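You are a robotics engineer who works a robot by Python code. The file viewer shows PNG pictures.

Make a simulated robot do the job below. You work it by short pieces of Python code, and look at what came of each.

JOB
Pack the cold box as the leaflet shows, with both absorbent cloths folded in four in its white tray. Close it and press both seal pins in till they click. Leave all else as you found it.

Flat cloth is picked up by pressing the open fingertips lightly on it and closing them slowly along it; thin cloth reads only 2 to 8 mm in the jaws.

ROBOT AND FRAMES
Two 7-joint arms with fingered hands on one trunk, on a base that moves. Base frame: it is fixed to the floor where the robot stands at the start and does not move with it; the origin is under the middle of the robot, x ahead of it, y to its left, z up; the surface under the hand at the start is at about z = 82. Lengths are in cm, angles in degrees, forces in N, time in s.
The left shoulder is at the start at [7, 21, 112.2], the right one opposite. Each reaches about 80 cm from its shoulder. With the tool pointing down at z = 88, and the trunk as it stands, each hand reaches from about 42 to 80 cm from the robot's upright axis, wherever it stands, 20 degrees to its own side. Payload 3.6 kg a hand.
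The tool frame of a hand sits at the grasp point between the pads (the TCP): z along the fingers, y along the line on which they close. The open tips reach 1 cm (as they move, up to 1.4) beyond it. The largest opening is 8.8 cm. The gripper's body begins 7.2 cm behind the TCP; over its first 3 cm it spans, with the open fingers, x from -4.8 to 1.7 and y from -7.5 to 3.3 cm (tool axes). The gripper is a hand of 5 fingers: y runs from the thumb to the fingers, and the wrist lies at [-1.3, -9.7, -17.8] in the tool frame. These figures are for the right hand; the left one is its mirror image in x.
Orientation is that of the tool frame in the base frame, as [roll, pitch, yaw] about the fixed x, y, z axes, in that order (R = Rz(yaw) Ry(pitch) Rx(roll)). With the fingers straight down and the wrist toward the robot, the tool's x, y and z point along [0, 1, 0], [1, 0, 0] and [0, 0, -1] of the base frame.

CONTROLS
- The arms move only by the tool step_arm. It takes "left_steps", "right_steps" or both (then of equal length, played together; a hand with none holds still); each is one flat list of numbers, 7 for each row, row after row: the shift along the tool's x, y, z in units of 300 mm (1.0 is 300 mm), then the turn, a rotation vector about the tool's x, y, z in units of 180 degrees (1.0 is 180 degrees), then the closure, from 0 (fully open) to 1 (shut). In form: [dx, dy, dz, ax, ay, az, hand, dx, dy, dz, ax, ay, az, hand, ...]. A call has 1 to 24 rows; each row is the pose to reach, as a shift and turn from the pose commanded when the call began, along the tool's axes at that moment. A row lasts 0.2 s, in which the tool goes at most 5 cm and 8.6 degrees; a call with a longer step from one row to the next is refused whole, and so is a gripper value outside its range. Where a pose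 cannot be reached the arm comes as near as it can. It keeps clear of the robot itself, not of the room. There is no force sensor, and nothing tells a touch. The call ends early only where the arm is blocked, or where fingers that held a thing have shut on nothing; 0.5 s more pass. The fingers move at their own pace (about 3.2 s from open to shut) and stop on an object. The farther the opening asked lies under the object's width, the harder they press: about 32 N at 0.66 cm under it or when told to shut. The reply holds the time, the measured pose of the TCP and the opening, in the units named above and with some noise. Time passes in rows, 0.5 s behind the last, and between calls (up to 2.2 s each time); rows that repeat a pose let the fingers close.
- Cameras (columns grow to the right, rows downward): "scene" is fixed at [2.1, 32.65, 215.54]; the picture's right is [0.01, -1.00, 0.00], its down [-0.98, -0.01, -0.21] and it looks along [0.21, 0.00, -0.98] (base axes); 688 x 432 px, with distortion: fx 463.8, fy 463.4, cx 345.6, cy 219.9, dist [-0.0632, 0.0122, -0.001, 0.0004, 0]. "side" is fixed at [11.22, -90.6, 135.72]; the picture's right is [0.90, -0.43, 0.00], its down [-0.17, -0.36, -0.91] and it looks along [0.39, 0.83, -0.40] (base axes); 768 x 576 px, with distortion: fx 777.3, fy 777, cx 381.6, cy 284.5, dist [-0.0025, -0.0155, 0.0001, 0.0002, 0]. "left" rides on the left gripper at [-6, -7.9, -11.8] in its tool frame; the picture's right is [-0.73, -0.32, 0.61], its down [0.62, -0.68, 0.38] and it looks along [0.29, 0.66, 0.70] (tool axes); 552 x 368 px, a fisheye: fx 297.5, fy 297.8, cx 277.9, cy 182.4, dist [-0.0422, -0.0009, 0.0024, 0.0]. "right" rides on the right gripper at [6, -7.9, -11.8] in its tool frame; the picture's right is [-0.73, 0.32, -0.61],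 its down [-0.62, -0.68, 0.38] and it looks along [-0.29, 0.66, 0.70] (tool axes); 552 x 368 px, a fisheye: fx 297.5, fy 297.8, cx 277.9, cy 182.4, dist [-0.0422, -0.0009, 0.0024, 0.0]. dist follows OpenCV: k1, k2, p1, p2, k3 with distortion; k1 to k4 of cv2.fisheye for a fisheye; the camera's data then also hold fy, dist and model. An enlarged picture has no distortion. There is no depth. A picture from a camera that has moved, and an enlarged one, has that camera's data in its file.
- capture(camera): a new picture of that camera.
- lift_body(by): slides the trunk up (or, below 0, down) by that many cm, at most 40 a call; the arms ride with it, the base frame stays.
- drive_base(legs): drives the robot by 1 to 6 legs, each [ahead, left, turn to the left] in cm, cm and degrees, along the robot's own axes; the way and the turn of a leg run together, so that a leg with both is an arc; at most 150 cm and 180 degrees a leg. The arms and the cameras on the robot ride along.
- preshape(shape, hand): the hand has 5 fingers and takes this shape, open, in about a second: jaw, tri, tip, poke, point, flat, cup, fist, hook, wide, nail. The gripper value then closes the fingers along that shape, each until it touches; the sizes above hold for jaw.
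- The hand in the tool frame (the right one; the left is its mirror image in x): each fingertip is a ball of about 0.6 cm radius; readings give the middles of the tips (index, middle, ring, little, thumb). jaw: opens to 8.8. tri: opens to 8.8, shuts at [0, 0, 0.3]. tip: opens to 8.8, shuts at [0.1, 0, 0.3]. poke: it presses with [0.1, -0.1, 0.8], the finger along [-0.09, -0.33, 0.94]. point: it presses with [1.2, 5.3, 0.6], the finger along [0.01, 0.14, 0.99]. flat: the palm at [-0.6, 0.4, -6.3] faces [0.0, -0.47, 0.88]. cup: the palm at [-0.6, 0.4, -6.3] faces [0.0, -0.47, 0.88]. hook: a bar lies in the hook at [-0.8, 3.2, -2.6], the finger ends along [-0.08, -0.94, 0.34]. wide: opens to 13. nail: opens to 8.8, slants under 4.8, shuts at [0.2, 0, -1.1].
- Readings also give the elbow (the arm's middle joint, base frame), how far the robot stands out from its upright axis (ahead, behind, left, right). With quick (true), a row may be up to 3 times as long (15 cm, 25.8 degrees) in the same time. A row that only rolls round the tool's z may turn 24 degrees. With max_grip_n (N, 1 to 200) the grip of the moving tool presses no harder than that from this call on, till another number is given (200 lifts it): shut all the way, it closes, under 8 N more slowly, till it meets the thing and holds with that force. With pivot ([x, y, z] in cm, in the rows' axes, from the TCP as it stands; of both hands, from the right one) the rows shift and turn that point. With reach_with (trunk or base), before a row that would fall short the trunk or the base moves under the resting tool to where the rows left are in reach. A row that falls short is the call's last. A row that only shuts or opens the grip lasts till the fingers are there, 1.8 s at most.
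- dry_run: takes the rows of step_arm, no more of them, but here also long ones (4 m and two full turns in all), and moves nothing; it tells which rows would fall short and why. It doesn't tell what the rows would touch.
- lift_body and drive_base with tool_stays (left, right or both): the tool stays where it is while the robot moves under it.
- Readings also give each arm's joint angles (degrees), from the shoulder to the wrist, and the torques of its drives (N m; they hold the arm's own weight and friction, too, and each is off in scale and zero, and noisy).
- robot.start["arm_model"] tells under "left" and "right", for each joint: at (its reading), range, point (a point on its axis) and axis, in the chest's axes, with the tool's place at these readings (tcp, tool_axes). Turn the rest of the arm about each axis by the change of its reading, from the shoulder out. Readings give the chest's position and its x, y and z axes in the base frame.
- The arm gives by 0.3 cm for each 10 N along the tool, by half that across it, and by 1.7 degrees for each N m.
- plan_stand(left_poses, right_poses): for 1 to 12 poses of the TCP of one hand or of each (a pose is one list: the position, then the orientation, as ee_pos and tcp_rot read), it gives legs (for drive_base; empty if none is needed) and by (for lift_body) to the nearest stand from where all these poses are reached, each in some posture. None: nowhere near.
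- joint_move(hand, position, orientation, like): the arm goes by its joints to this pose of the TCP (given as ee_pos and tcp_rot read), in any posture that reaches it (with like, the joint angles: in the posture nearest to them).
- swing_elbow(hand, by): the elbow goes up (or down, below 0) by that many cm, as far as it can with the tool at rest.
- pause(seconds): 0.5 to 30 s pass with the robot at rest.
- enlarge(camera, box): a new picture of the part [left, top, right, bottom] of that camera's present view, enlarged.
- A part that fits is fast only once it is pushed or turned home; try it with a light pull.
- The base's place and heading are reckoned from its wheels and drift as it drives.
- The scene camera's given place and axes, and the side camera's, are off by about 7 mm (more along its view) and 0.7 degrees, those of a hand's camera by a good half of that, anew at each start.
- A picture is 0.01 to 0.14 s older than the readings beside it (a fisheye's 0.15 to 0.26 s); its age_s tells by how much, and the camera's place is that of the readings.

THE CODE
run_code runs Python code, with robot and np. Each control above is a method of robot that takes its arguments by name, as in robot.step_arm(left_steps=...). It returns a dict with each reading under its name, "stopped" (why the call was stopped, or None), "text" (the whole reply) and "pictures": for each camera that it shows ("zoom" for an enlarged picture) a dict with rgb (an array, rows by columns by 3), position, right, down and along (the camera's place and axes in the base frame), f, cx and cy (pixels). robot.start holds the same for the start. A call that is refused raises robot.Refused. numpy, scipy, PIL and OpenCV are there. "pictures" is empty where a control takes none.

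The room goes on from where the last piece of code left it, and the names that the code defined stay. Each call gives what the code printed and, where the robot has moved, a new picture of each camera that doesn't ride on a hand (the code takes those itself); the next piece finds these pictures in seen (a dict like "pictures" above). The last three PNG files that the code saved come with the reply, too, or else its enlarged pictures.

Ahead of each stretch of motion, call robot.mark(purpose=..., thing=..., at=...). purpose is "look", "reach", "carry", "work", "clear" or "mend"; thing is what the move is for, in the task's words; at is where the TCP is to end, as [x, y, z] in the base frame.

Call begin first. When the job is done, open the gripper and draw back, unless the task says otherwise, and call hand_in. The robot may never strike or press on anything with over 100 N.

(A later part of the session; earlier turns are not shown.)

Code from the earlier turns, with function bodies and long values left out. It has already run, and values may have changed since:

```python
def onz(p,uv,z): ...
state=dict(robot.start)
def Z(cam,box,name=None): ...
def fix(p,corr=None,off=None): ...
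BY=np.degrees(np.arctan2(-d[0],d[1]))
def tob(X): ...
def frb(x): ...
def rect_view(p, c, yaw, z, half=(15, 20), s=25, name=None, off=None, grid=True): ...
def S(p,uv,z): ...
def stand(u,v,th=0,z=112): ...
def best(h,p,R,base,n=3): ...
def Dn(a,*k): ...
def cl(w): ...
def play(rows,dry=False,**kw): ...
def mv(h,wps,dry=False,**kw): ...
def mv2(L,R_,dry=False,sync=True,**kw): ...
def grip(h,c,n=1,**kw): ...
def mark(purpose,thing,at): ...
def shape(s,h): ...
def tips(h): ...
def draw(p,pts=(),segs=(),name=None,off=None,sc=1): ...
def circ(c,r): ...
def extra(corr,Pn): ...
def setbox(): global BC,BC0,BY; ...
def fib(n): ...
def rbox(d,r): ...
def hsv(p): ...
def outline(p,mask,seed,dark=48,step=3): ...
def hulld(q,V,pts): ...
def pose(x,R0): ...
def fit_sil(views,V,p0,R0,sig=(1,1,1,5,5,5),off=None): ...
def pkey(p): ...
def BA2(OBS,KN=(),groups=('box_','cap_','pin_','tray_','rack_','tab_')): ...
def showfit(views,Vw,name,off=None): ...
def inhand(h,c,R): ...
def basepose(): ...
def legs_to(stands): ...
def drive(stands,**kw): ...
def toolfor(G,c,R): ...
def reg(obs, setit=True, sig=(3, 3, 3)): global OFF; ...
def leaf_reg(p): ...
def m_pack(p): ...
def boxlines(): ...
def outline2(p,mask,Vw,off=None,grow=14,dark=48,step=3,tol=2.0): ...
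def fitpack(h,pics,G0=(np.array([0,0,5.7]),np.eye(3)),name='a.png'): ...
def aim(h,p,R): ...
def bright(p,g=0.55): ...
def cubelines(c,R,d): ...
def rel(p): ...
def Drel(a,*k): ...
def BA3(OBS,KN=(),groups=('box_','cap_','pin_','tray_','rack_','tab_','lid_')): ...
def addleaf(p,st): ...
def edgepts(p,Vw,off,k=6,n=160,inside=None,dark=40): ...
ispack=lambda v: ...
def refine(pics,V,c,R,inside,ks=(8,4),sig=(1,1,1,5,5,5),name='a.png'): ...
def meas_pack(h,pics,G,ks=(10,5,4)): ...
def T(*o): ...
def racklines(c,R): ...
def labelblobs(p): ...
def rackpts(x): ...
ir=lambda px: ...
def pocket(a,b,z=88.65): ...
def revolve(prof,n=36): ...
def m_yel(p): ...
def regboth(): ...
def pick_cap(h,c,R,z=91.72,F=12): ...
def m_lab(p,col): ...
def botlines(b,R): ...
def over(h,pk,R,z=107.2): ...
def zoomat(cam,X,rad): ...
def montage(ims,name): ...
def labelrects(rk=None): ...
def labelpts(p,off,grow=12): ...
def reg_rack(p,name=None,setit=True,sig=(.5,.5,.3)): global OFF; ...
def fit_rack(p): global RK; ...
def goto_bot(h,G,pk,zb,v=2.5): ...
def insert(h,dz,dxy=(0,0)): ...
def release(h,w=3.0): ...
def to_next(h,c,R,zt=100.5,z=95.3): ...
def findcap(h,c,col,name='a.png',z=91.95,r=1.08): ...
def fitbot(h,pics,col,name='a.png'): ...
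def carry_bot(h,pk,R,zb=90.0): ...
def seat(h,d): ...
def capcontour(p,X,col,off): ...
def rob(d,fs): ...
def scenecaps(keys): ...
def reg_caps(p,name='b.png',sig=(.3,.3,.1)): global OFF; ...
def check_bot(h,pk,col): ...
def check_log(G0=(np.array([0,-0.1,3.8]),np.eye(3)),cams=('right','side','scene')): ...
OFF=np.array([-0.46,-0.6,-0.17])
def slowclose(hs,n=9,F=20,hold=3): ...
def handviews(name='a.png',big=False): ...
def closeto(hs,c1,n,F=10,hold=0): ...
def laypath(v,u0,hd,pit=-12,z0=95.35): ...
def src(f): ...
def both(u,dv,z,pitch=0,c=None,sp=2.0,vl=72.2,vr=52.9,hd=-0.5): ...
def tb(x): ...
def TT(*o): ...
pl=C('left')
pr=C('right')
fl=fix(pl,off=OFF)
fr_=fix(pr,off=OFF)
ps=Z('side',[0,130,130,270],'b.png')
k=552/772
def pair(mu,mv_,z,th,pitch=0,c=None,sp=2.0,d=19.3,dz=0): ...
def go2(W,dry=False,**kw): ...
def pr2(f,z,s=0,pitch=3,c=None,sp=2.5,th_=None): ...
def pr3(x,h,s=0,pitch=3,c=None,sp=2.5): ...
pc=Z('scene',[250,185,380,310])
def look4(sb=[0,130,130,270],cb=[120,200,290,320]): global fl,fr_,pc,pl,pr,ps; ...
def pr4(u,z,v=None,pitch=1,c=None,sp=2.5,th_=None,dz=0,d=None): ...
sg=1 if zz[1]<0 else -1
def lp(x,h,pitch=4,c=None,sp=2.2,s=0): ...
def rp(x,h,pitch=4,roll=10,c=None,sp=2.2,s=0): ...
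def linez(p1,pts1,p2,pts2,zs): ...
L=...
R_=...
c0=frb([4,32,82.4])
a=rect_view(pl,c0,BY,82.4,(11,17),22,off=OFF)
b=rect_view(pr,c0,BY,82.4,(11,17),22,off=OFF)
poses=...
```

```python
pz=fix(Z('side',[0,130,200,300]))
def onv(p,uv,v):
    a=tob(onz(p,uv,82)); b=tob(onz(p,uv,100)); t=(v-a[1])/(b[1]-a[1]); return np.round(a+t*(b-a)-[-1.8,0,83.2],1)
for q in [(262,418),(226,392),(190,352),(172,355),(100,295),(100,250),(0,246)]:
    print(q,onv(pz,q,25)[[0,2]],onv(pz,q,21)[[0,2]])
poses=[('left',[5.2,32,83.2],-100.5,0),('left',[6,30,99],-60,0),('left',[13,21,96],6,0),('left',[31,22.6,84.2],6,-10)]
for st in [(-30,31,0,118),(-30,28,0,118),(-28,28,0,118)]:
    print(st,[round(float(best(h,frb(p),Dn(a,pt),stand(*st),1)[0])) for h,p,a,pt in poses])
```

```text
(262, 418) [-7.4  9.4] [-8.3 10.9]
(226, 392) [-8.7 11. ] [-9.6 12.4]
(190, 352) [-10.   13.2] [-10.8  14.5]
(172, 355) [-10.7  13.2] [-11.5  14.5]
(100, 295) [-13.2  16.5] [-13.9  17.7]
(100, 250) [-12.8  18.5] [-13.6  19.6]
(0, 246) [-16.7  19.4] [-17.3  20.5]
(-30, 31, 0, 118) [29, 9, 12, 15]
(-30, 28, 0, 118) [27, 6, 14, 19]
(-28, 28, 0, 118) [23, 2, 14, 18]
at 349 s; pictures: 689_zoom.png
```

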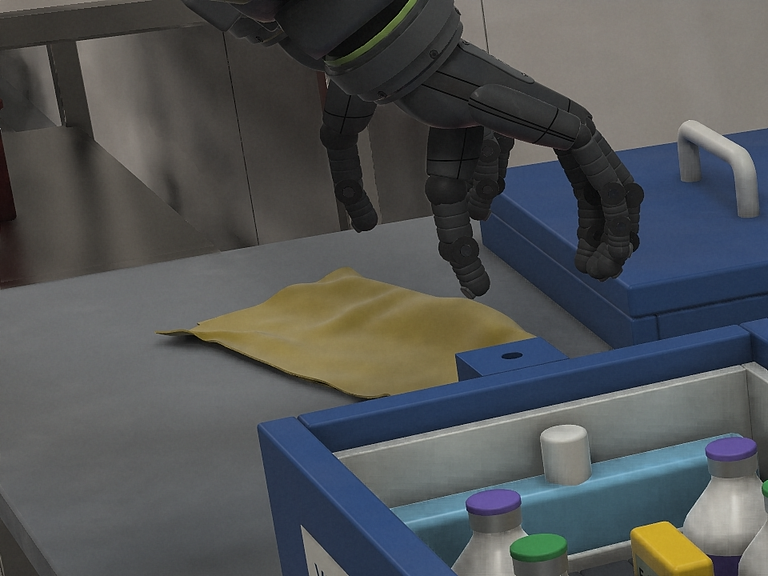

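```python
PK=np.array([4.5,31.9]); YL=np.array([6.6,62.0])
mark('reach','pink cloth',frb([*PK,91]))
L=[(frb([*YL,93]),Dn(-76,0),cl(4.6),4)]
R_=[(frb([*PK,93]),Dn(78.5,0),cl(4.6),4)]
L=[(frb([6,57,96]),Dn(-35,0),cl(4.6),4.5)]+L
R_=[(frb([5,29,97]),Dn(35,0),cl(4.6),4.5)]+R_
r=mv2(L,R_,dry=True)
if 'every row' in r['text']:
    r=mv2(L,R_)
    r=drive([(-30,31,0)],tool_stays='both')
    look4([0,130,200,300],[150,175,380,300])
```

```text
12 rows; every row is in reach
left fingertips at the last pose, as now bent (base frame): [[25.5, 68.7, 92.6], [26.7, 69.3, 92.6], [28.0, 69.8, 93.0], [29.3, 70.3, 94.0], [23.5, 74.1, 92.7]]
right fingertips at the last pose, as now bent (base frame): [[27.7, 44.4, 92.6], [29.1, 44.5, 92.6], [30.5, 44.5, 93.0], [31.8, 44.7, 94.0], [28.1, 38.7, 92.7]]
left box [ 6.61 61.95 92.99] err [ 0.02 -0.05 -0.01] [ 0.03 -0.31 -0.07] w 4.54 q [ 83.  42. -92.  82. 111. -53. -45.] elb [-18.  89. 115.] t 352.2 chestz 117.95
right box [ 4.5  31.9  92.96] err [-0.    0.   -0.04] [ 0.    0.1  -0.27] w 4.54 q [  90.   49. -103.   87.  120.  -51.  -53.] elb [-20.   7. 117.] t 352.2 chestz 117.95
legs [[ 20.62 -17.81  -0.53]]
base [-29.24  31.24] -0.17325844165786997 [42.0, 27.0, 58.0, 44.0]
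left box [ 6.88 62.08 92.99] err [0. 0. 0.] [0. 0. 0.] w 4.54 q [ 78.  93. -92. 121. 116. -55. -60.] elb [-20.  83. 117.] t 358.3 chestz 117.56
right box [ 4.72 32.1  92.97] err [0. 0. 0.] [0. 0. 0.] w 4.54 q [  97.   36. -112.  132.   64.  -39.   29.] elb [  5.  -5. 120.] t 358.3 chestz 117.56
at 358 s; pictures: scene, side, a.png, b.png, c.png
```

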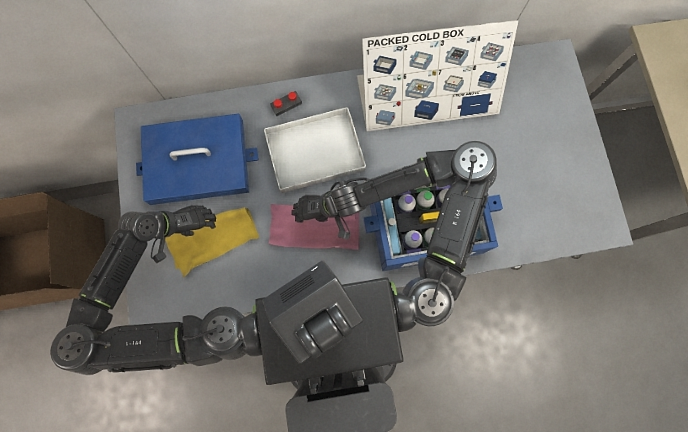

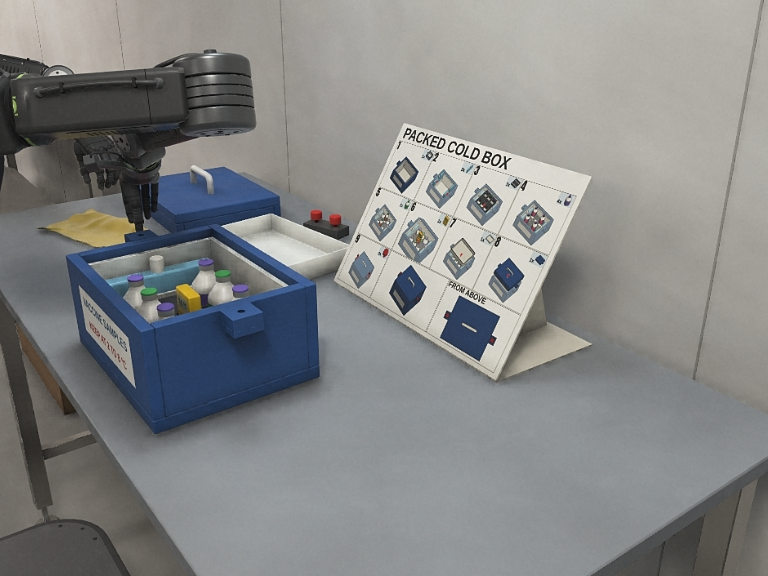

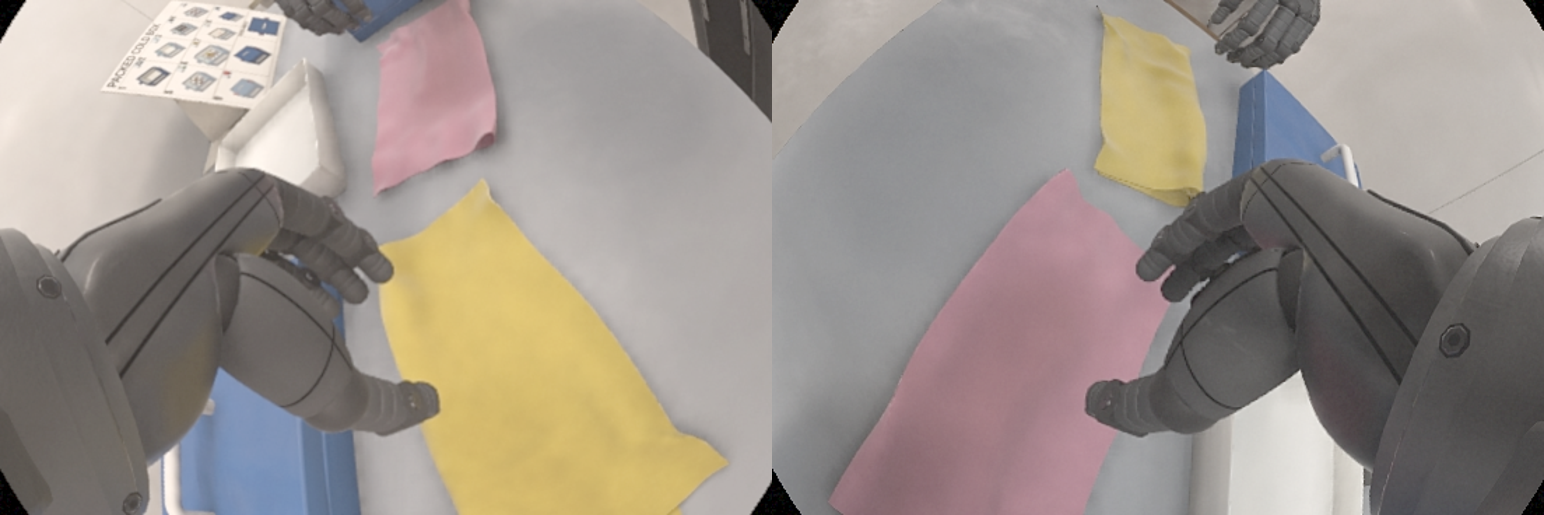

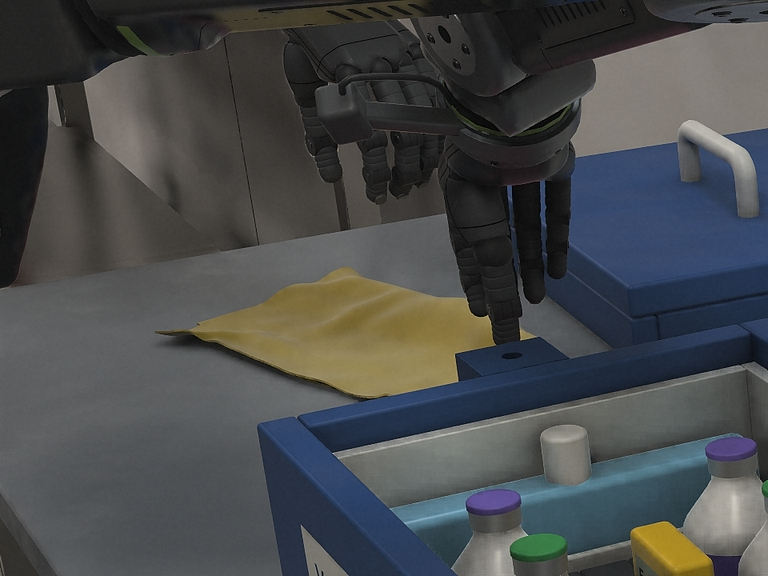

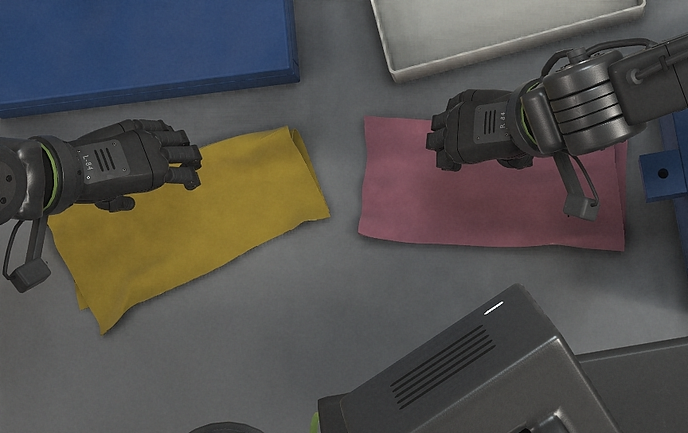

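```python
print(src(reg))
Yc1=S(pc,(104,335),82.6); Yc2=S(pc,(330,217),82.4); Pn=S(pc,(359,234),83.0); Pf=S(pc,(364,116),82.5); Pr=S(pc,(624,251),82.8)
print([tb(x) for x in (Yc1,Yc2,Pn,Pf,Pr)])
print('left',tb(onz(fl,(729*k,462*k),82.6)),tb(onz(fl,(484*k,178*k),82.4)),tb(onz(fl,(373*k,193*k),82.5)))
print('right',tb(onz(fr_,((1068-772)*k,169*k),83.0)),tb(onz(fr_,((829-772)*k,499*k),82.8)),tb(onz(fr_,((1095-772)*k,171*k),82.4)))
a=rect_view(pl,frb([7,62,82.5]),BY,82.5,(11,16),22,off=OFF); b=rect_view(pr,frb([5,32,82.5]),BY,82.5,(11,16),22,off=OFF)
montage([a,b],'a.png')
a=rect_view(pc,frb([7,62,82.5]),BY,82.5,(11,16),22); b=rect_view(pc,frb([5,32,82.5]),BY,82.5,(11,16),22)
montage([a,b],'b.png')
```

```text
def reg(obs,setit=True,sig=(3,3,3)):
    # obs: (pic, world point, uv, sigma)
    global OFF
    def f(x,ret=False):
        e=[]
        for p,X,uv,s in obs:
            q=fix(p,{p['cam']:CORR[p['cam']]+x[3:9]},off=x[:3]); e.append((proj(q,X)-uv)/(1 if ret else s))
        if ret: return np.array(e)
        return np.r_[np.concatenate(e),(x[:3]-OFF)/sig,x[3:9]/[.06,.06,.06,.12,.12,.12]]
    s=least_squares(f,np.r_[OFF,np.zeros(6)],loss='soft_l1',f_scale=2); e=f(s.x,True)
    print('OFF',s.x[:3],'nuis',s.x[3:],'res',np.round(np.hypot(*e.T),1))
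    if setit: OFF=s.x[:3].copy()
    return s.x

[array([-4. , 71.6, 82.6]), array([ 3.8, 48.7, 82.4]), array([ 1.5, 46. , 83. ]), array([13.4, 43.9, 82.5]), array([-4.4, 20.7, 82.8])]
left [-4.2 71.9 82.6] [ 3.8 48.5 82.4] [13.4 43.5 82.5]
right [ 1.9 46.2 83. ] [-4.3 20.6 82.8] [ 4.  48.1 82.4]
at 358 s; pictures: a.png, b.png
```

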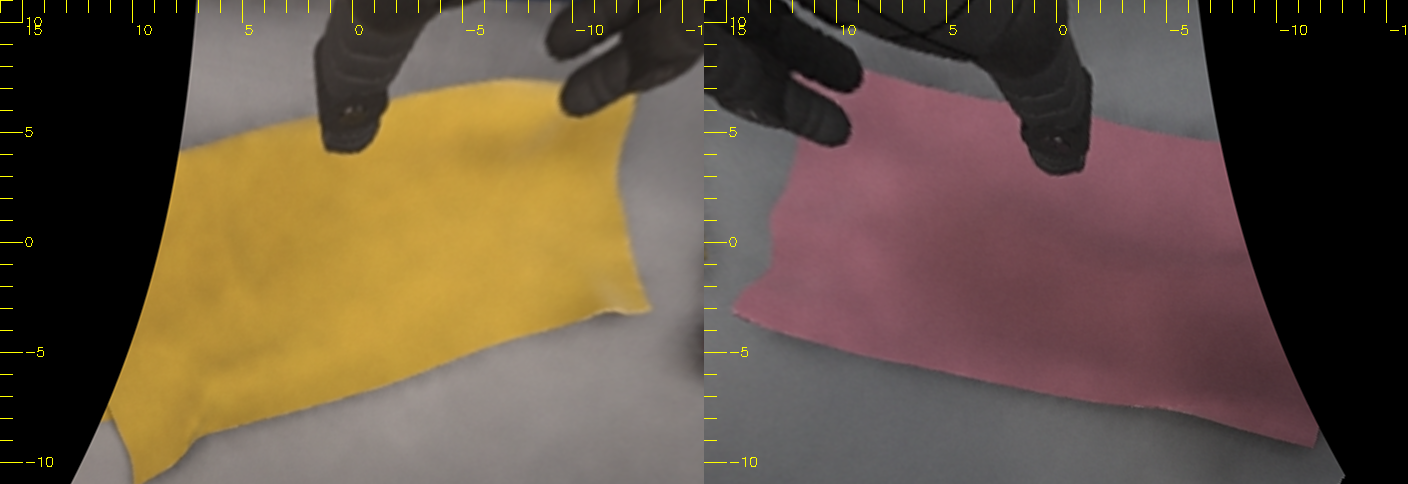

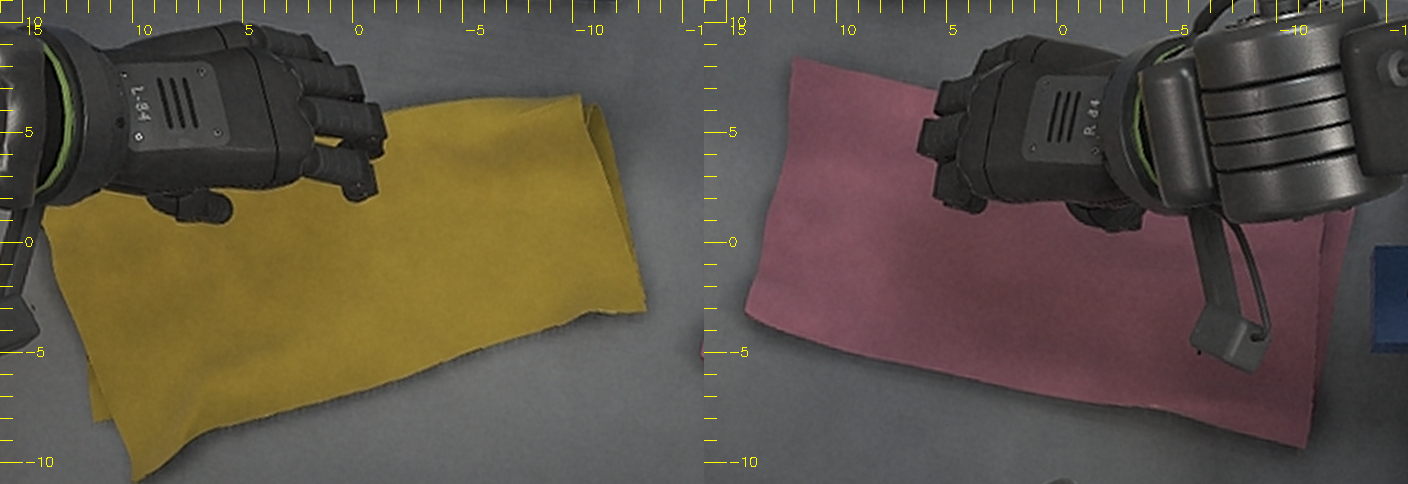

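```python
PK=np.array([4.4,32.4]); YL=np.array([6.1,62.5])
mark('reach','pink cloth',frb([*PK,83.05]))
W=[(frb([*PK,85.3]),Dn(77.5,0.7),cl(4.8),3),(frb([*PK,83.02]),Dn(77.5,0.7),None,1.0)]
r=mv('right',W,dry=True)
if 'every row' in r['text']:
    r=mv('right',W,max_grip_n=10)
    r=closeto(['right'],cl(2.0),3,F=10)
    r=grip('right',cl(0.3),max_grip_n=10)
    print(np.array(state['right_fingertips'])[[0,1,2,4]].tolist())
    look4([0,130,200,300],[250,175,380,275])
    z1=Z('left',[230,0,400,170],'b.png')
```

```text
6 rows; every row is in reach
right fingertips at the last pose, as now bent (base frame): [[27.6, 45.0, 82.7], [29.0, 44.9, 82.7], [30.4, 44.9, 83.1], [31.7, 45.0, 84.1], [28.0, 39.1, 82.7]]
right box [ 4.39 32.45 83.09] err [-0.02  0.05  0.07] [-0.09  0.2   0.23] w 4.72 q [  80.   34. -115.  125.   45.  -36.   32.] elb [  5.  -4. 112.] t 359.8 chestz 117.56
right box [ 4.43 32.33 83.03] err [ 0.04 -0.06  0.01] [0.01 0.2  0.23] w 1.62 q [  80.   34. -115.  124.   45.  -36.   31.] elb [  5.  -4. 112.] t 362.0 chestz 117.56
right [[0.54, 1.24, 0.36], [-0.88, 1.51, 0.32], [-2.26, 1.06, -0.01], [0.07, -1.0, 0.14]]
right box [ 4.44 32.33 83.07] err [ 0.05 -0.06  0.05] [0.01 0.2  0.23] w 0.5 q [  80.   34. -115.  125.   45.  -36.   31.] elb [  5.  -4. 112.] t 363.1 chestz 117.56
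[[0.58, 0.75, 0.23], [-0.88, 0.94, 0.33], [-2.29, 0.69, 0.01], [-0.02, -0.72, 0.18]]
at 363 s; pictures: scene, side, a.png, c.png, b.png
```

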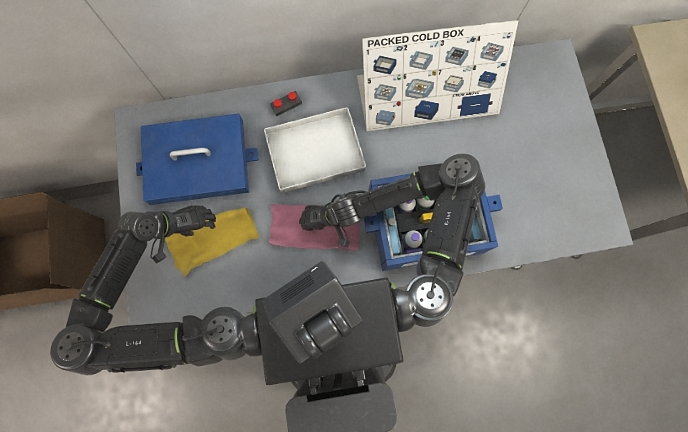

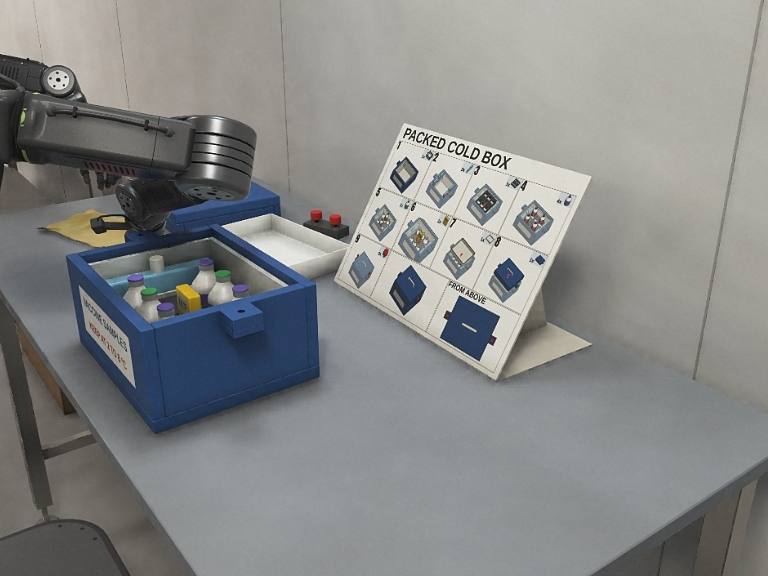

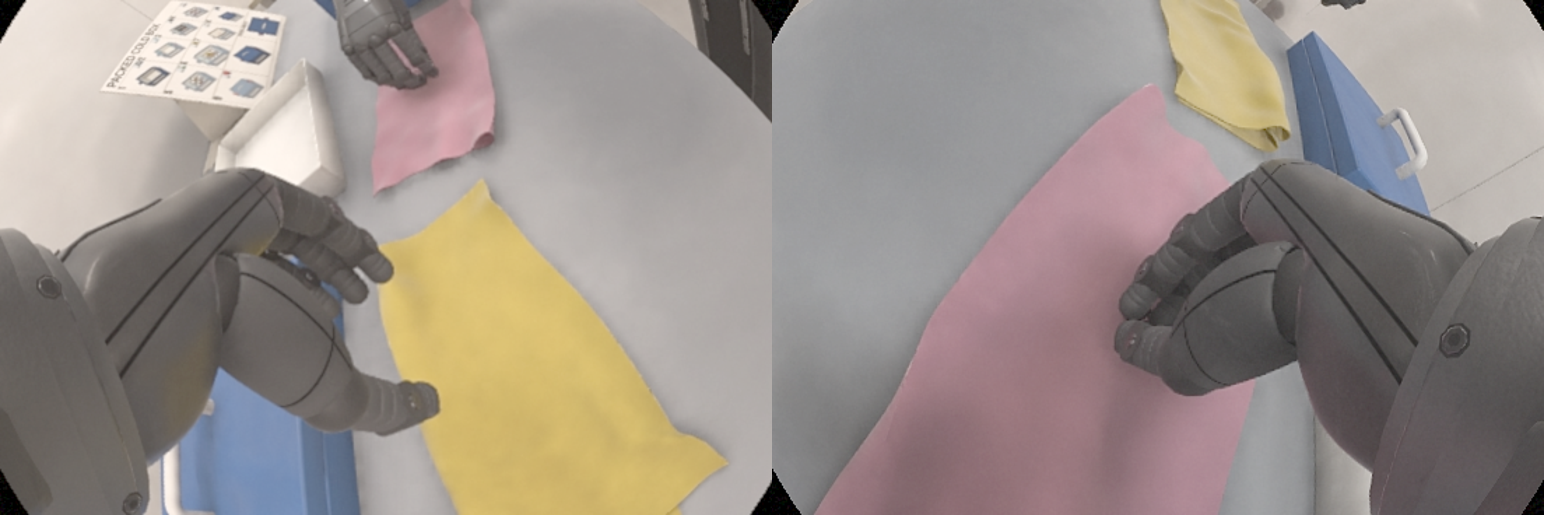

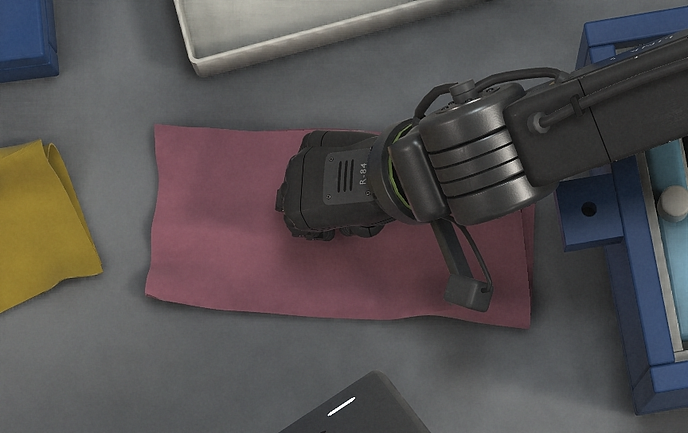

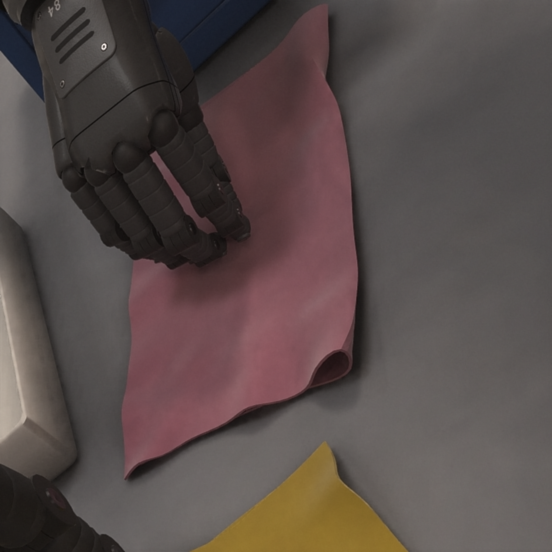

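```python
mark('mend','pink cloth',frb([*PK,82.75]))
r=mv('right',[(frb([*PK,84.0]),None,cl(0.5),1.0),(frb([*PK,84.2]),None,cl(5.4),0.03)],max_grip_n=10)
r=mv('right',[(frb([*PK,82.75]),Dn(77.5,0.7),None,0.7)])
print(np.array(state['right_fingertips'])[[0,1,2,4]].tolist())
r=closeto(['right'],cl(3.4),2,F=14)
z1=Z('right',[180,130,380,330]); z2=Z('left',[230,0,400,170])
montage([bright(z1,.8)['rgb'],bright(z2,.8)['rgb']],'a.png')
```

```text
right box [ 4.42 32.34 84.16] err [ 0.03 -0.06 -0.04] [-0.09  0.2   0.23] w 5.29 q [  82.   34. -116.  126.   46.  -36.   32.] elb [  5.  -4. 113.] t 365.1 chestz 117.54
right box [ 4.39 32.38 83.01] err [-0.   -0.02  0.26] [0.   0.1  0.23] w 5.29 q [  80.   34. -116.  124.   44.  -35.   32.] elb [  5.  -4. 112.] t 366.2 chestz 117.56
[[0.52, 3.35, 0.38], [-0.89, 3.15, 0.31], [-2.2, 3.25, 0.04], [0.01, -3.39, 0.21]]
right box [ 4.38 32.43 82.91] err [-0.02  0.03  0.16] [0.21 0.19 0.23] w 2.34 q [  80.   34. -116.  124.   44.  -35.   32.] elb [  5.  -4. 112.] t 367.7 chestz 117.54
right [[0.49, 1.52, 0.3], [-0.86, 1.71, 0.13], [-2.37, 1.51, 0.0], [0.05, -0.97, 0.09]]
at 368 s; pictures: scene, side, a.png
```

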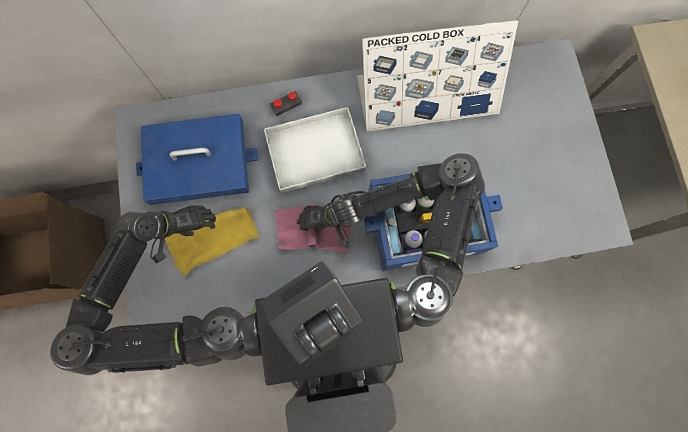

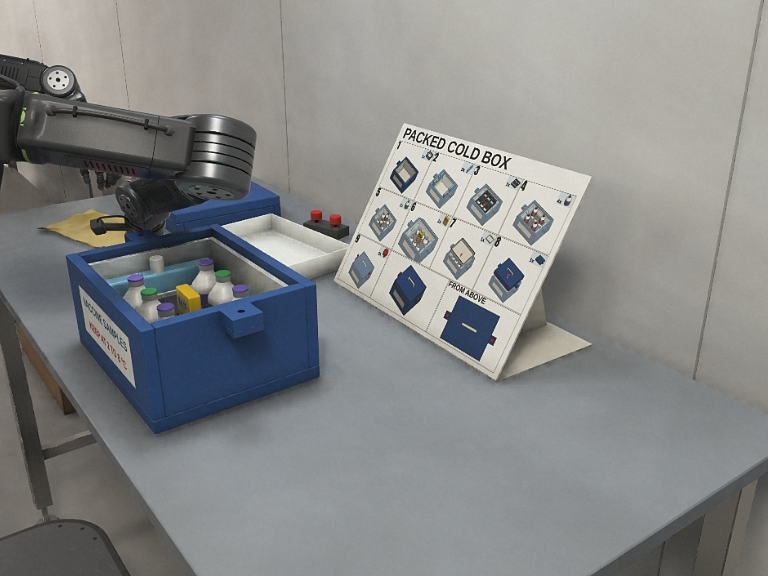

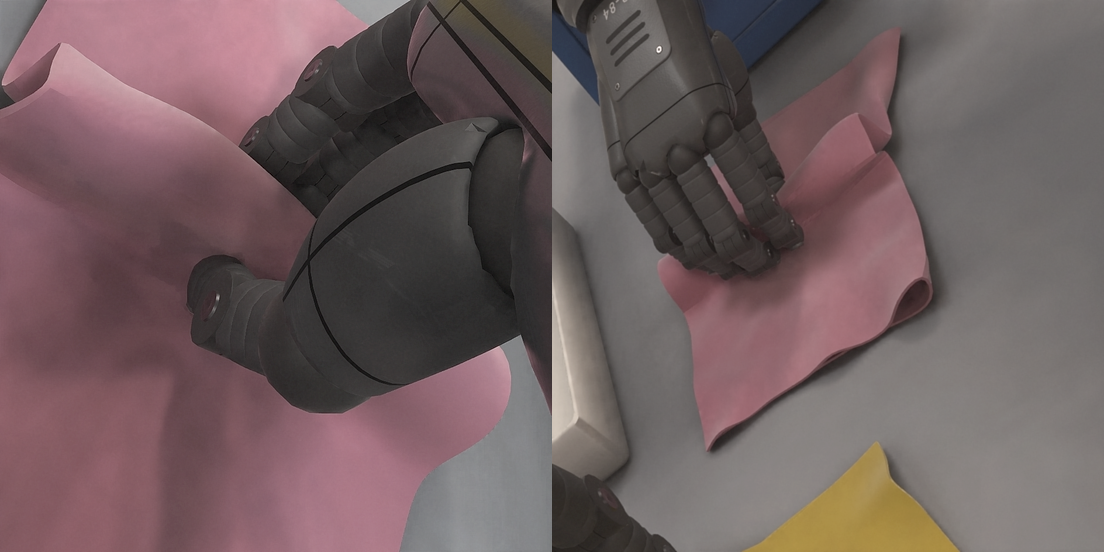

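```python
r=grip('right',cl(0.3),max_grip_n=10)
mark('work','pink cloth',frb([6,31,98]))
r=mv('right',[(frb([*PK,83.5]),None,None,0.4),(frb([*PK,86]),None,None,1.3),(frb([5,32,98]),Dn(70,0),None,2.6)])
print(np.array(state['right_fingertips'])[[0,1,2,4]].tolist())
look4([60,130,240,290],[250,175,380,275])
z1=Z('right',[60,100,360,368]); z2=Z('left',[200,0,400,170])
montage([bright(z1,.8)['rgb'],bright(z2,.8)['rgb']],'a.png')
```

```text
right box [ 4.39 32.4  82.89] err [-0.01 -0.    0.14] [0.11 0.2  0.23] w 1.62 q [  80.   34. -116.  124.   44.  -35.   32.] elb [  5.  -4. 112.] t 369.1 chestz 117.54
right box [ 4.97 31.95 97.99] err [-0.02 -0.06 -0.01] [0.02 0.1  0.33] w 0.58 q [ 102.   37. -106.  136.   69.  -46.   38.] elb [  4.  -6. 122.] t 371.7 chestz 117.31
[[0.52, 0.96, 0.26], [-0.89, 0.83, 0.25], [-2.33, 0.46, 0.02], [0.05, -0.31, 0.1]]
at 373 s; pictures: scene, side, b.png, c.png, a.png
```

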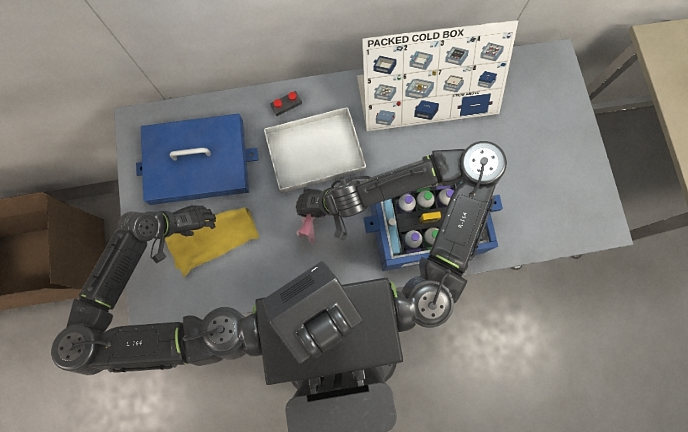

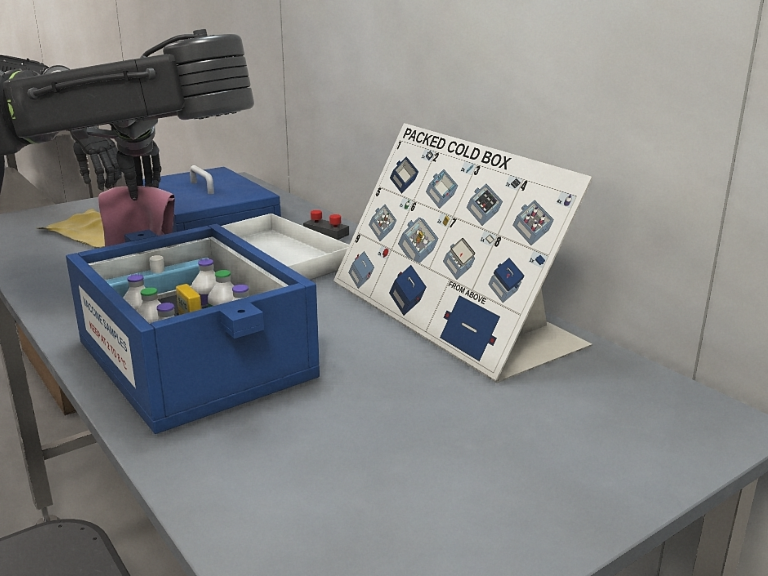

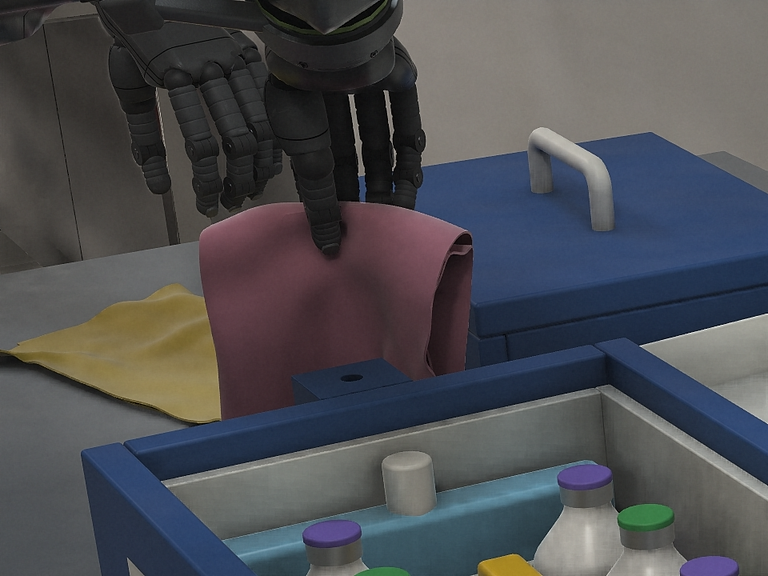

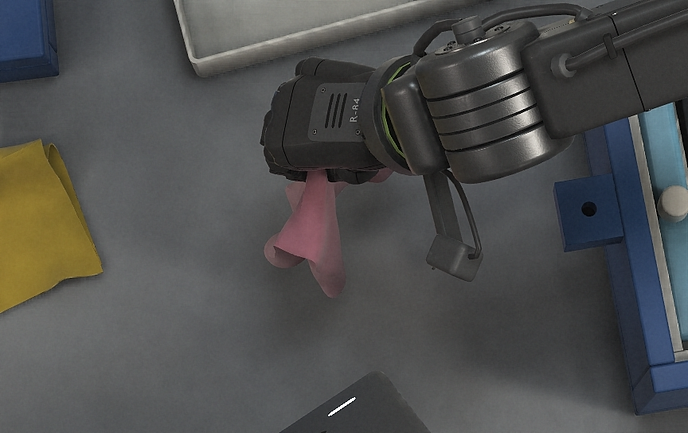

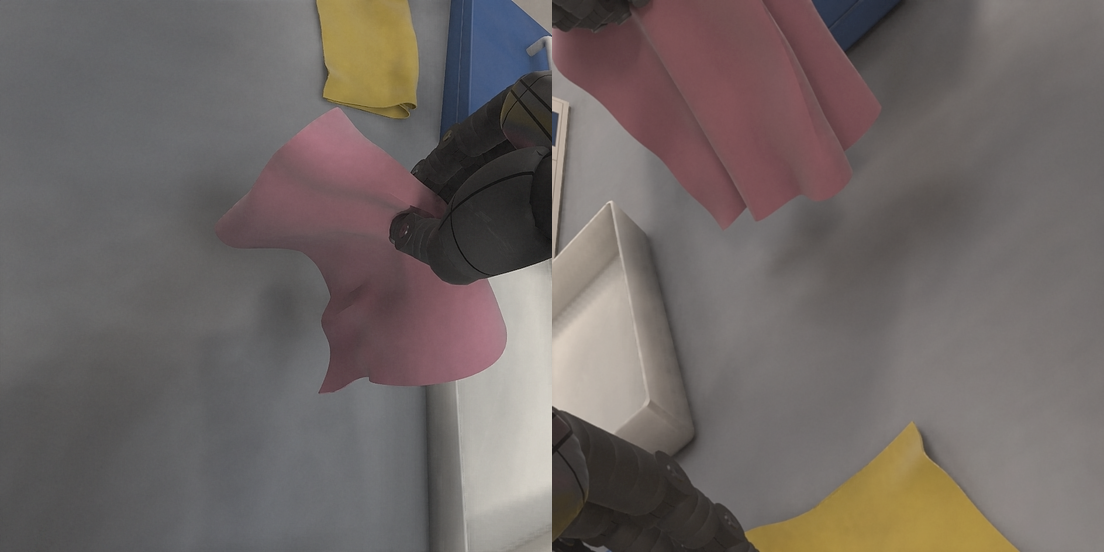

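```python
print('thumb-side spine corner',TT((z1,(216,232)),(pc,(335,296))),TT((z2,(880-552,108)),(pc,(335,296))))
print('finger-side spine corner',TT((z2,(848-552,180)),(pc,(267,256))))
print('hem corner a',TT((z1,(320,393)),(z2,(725-552,228))))
print('top spine end',TT((ps,(203,233)),(pc,(278,247))),TT((z1,(337,108)),(pc,(278,247))))
z3=Z('left',[180,0,420,120],'a.png'); z4=Z('scene',[285,200,335,250],'b.png'); Z('side',[90,180,190,245],'c.png')
```

```text
thumb-side spine corner (array([-0.7, 33.4, 84.7]), array([0.06, 0.06])) (array([-1.1, 33.3, 86.7]), array([0.03, 0.03]))
finger-side spine corner (array([ 1.9, 37.2, 87.1]), array([0.26, 0.26]))
hem corner a (array([ 9.9, 25.2, 82.8]), array([1.09, 1.09]))
top spine end (array([ 0.3, 35.8, 97.9]), array([0.24, 0.24])) (array([ 0.6, 35.7, 98. ]), array([0.13, 0.13]))
at 373 s; pictures: a.png, b.png, c.png
```

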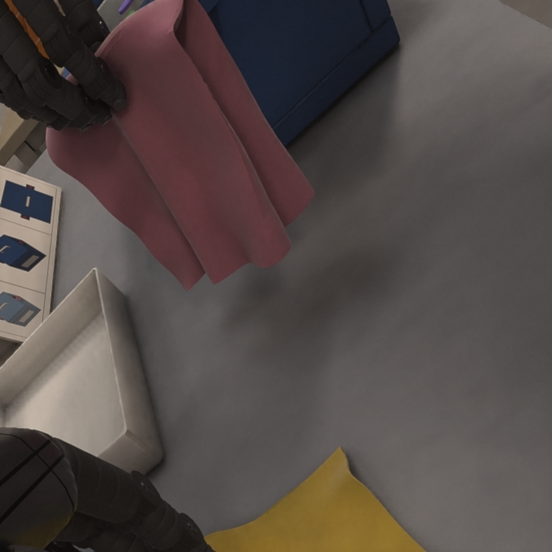

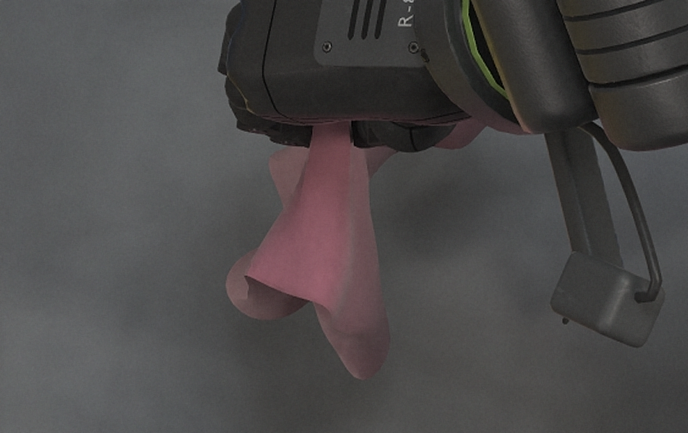

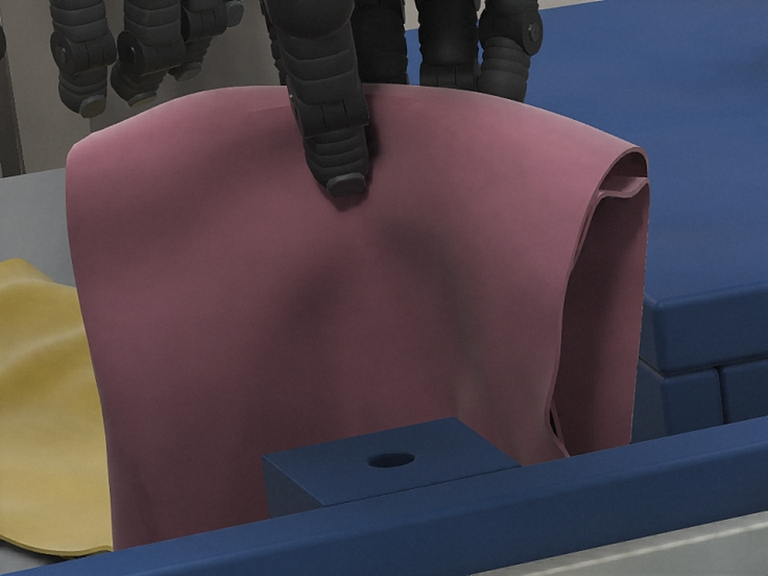

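```python
TC=np.array([27.45,28.4]); TH=6.0; tf=np.array([np.cos(np.radians(TH)),np.sin(np.radians(TH))]); tl=np.array([-tf[1],tf[0]])
def tr(x,y,z): return frb([*(TC+(x-9.5)*tf+y*tl),z])
y=-5.7
W=[(frb([9,26,98]),Dn(30,0),None,3.5),(tr(-5,y,95.4),Dn(TH,0),None,3),(tr(0,y,94.3),Dn(TH,0),None,2),(tr(5,y,92.5),Dn(TH,-3),None,2),(tr(8.5,y,90.4),Dn(TH,-6),None,1.8),(tr(11.7,y,88.5),Dn(TH,-10),None,1.6)]
mark('carry','pink cloth',tr(13.6,y,84.3))
r=mv('right',W,dry=True)
if 'every row' in r['text']:
    r=mv('right',W)
    look4([150,160,350,310],[250,95,380,215])
    z1=Z('right',[60,100,360,368]); z2=Z('left',[150,20,330,190])
    montage([bright(z1,.8)['rgb'],bright(z2,.8)['rgb']],'a.png')
```

```text
20 rows; every row is in reach
right fingertips at the last pose, as now bent (base frame): [[55.9, 38.2, 88.0], [56.1, 36.9, 88.1], [56.2, 35.5, 88.4], [56.9, 34.5, 89.4], [54.9, 37.6, 88.4]]
right box [30.28 22.92 88.46] err [ 0.05 -0.03 -0.04] [0.1  0.03 0.13] w 0.58 q [  92.   26. -110.   84.   68.  -56.   63.] elb [  7.  -0. 117.] t 377.2 chestz 117.47
at 377 s; pictures: scene, side, b.png, c.png, a.png
```

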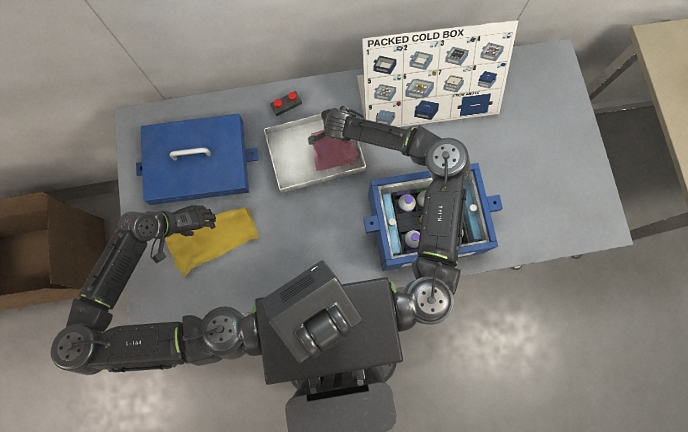

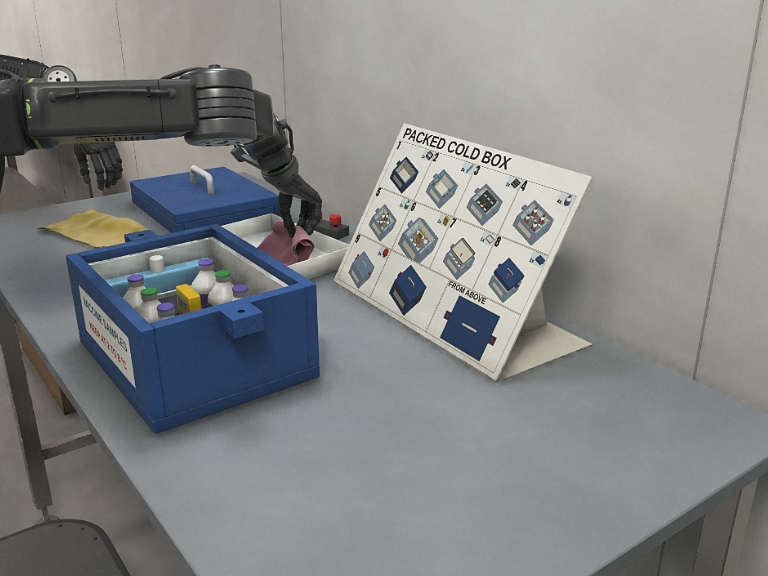

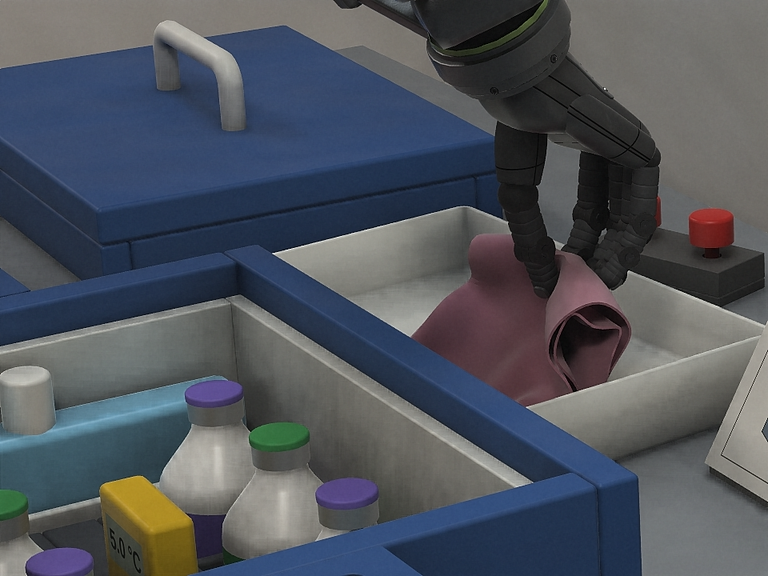

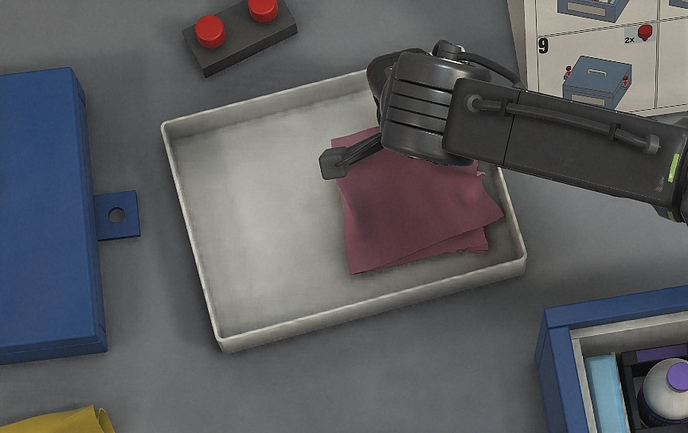

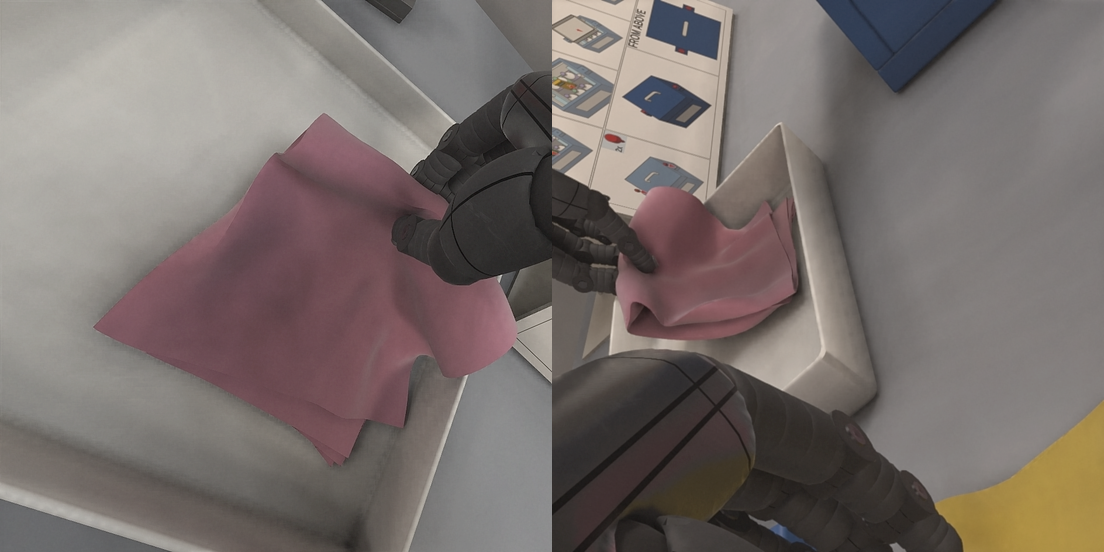

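```python
W=[(tr(13.0,y,86.4),Dn(TH,-14),None,1.5),(tr(13.6,y,84.6),Dn(TH,-16),None,1.2)]
r=mv('right',W)
mark('clear','pink cloth',tr(11,y,92))
W=[(tr(13.3,y,84.9),Dn(TH,-12),cl(1.8),0.3),(tr(12.8,y,85.8),Dn(TH,-8),cl(3.0),0.6),(tr(12.0,y,91),Dn(TH,-3),cl(3.4),2)]
r=mv('right',W)
look4([180,170,350,300],[250,95,380,215])
z1=Z('right',[60,100,360,368]); z2=Z('left',[150,20,330,190])
montage([bright(z1,.8)['rgb'],bright(z2,.8)['rgb']],'a.png')
```

```text
right box [32.13 23.13 84.62] err [ 0.01 -0.03  0.02] [-0.1  -0.03  0.03] w 0.58 q [  86.   19. -108.   68.   76.  -55.   51.] elb [  8.   3. 114.] t 378.6 chestz 117.47
right box [30.58 22.91 90.99] err [ 0.07 -0.08 -0.01] [0.16 0.15 0.03] w 3.46 q [  94.   29. -111.   91.   60.  -55.   71.] elb [  6.  -2. 119.] t 380.5 chestz 117.74
at 381 s; pictures: scene, side, b.png, c.png, a.png
```

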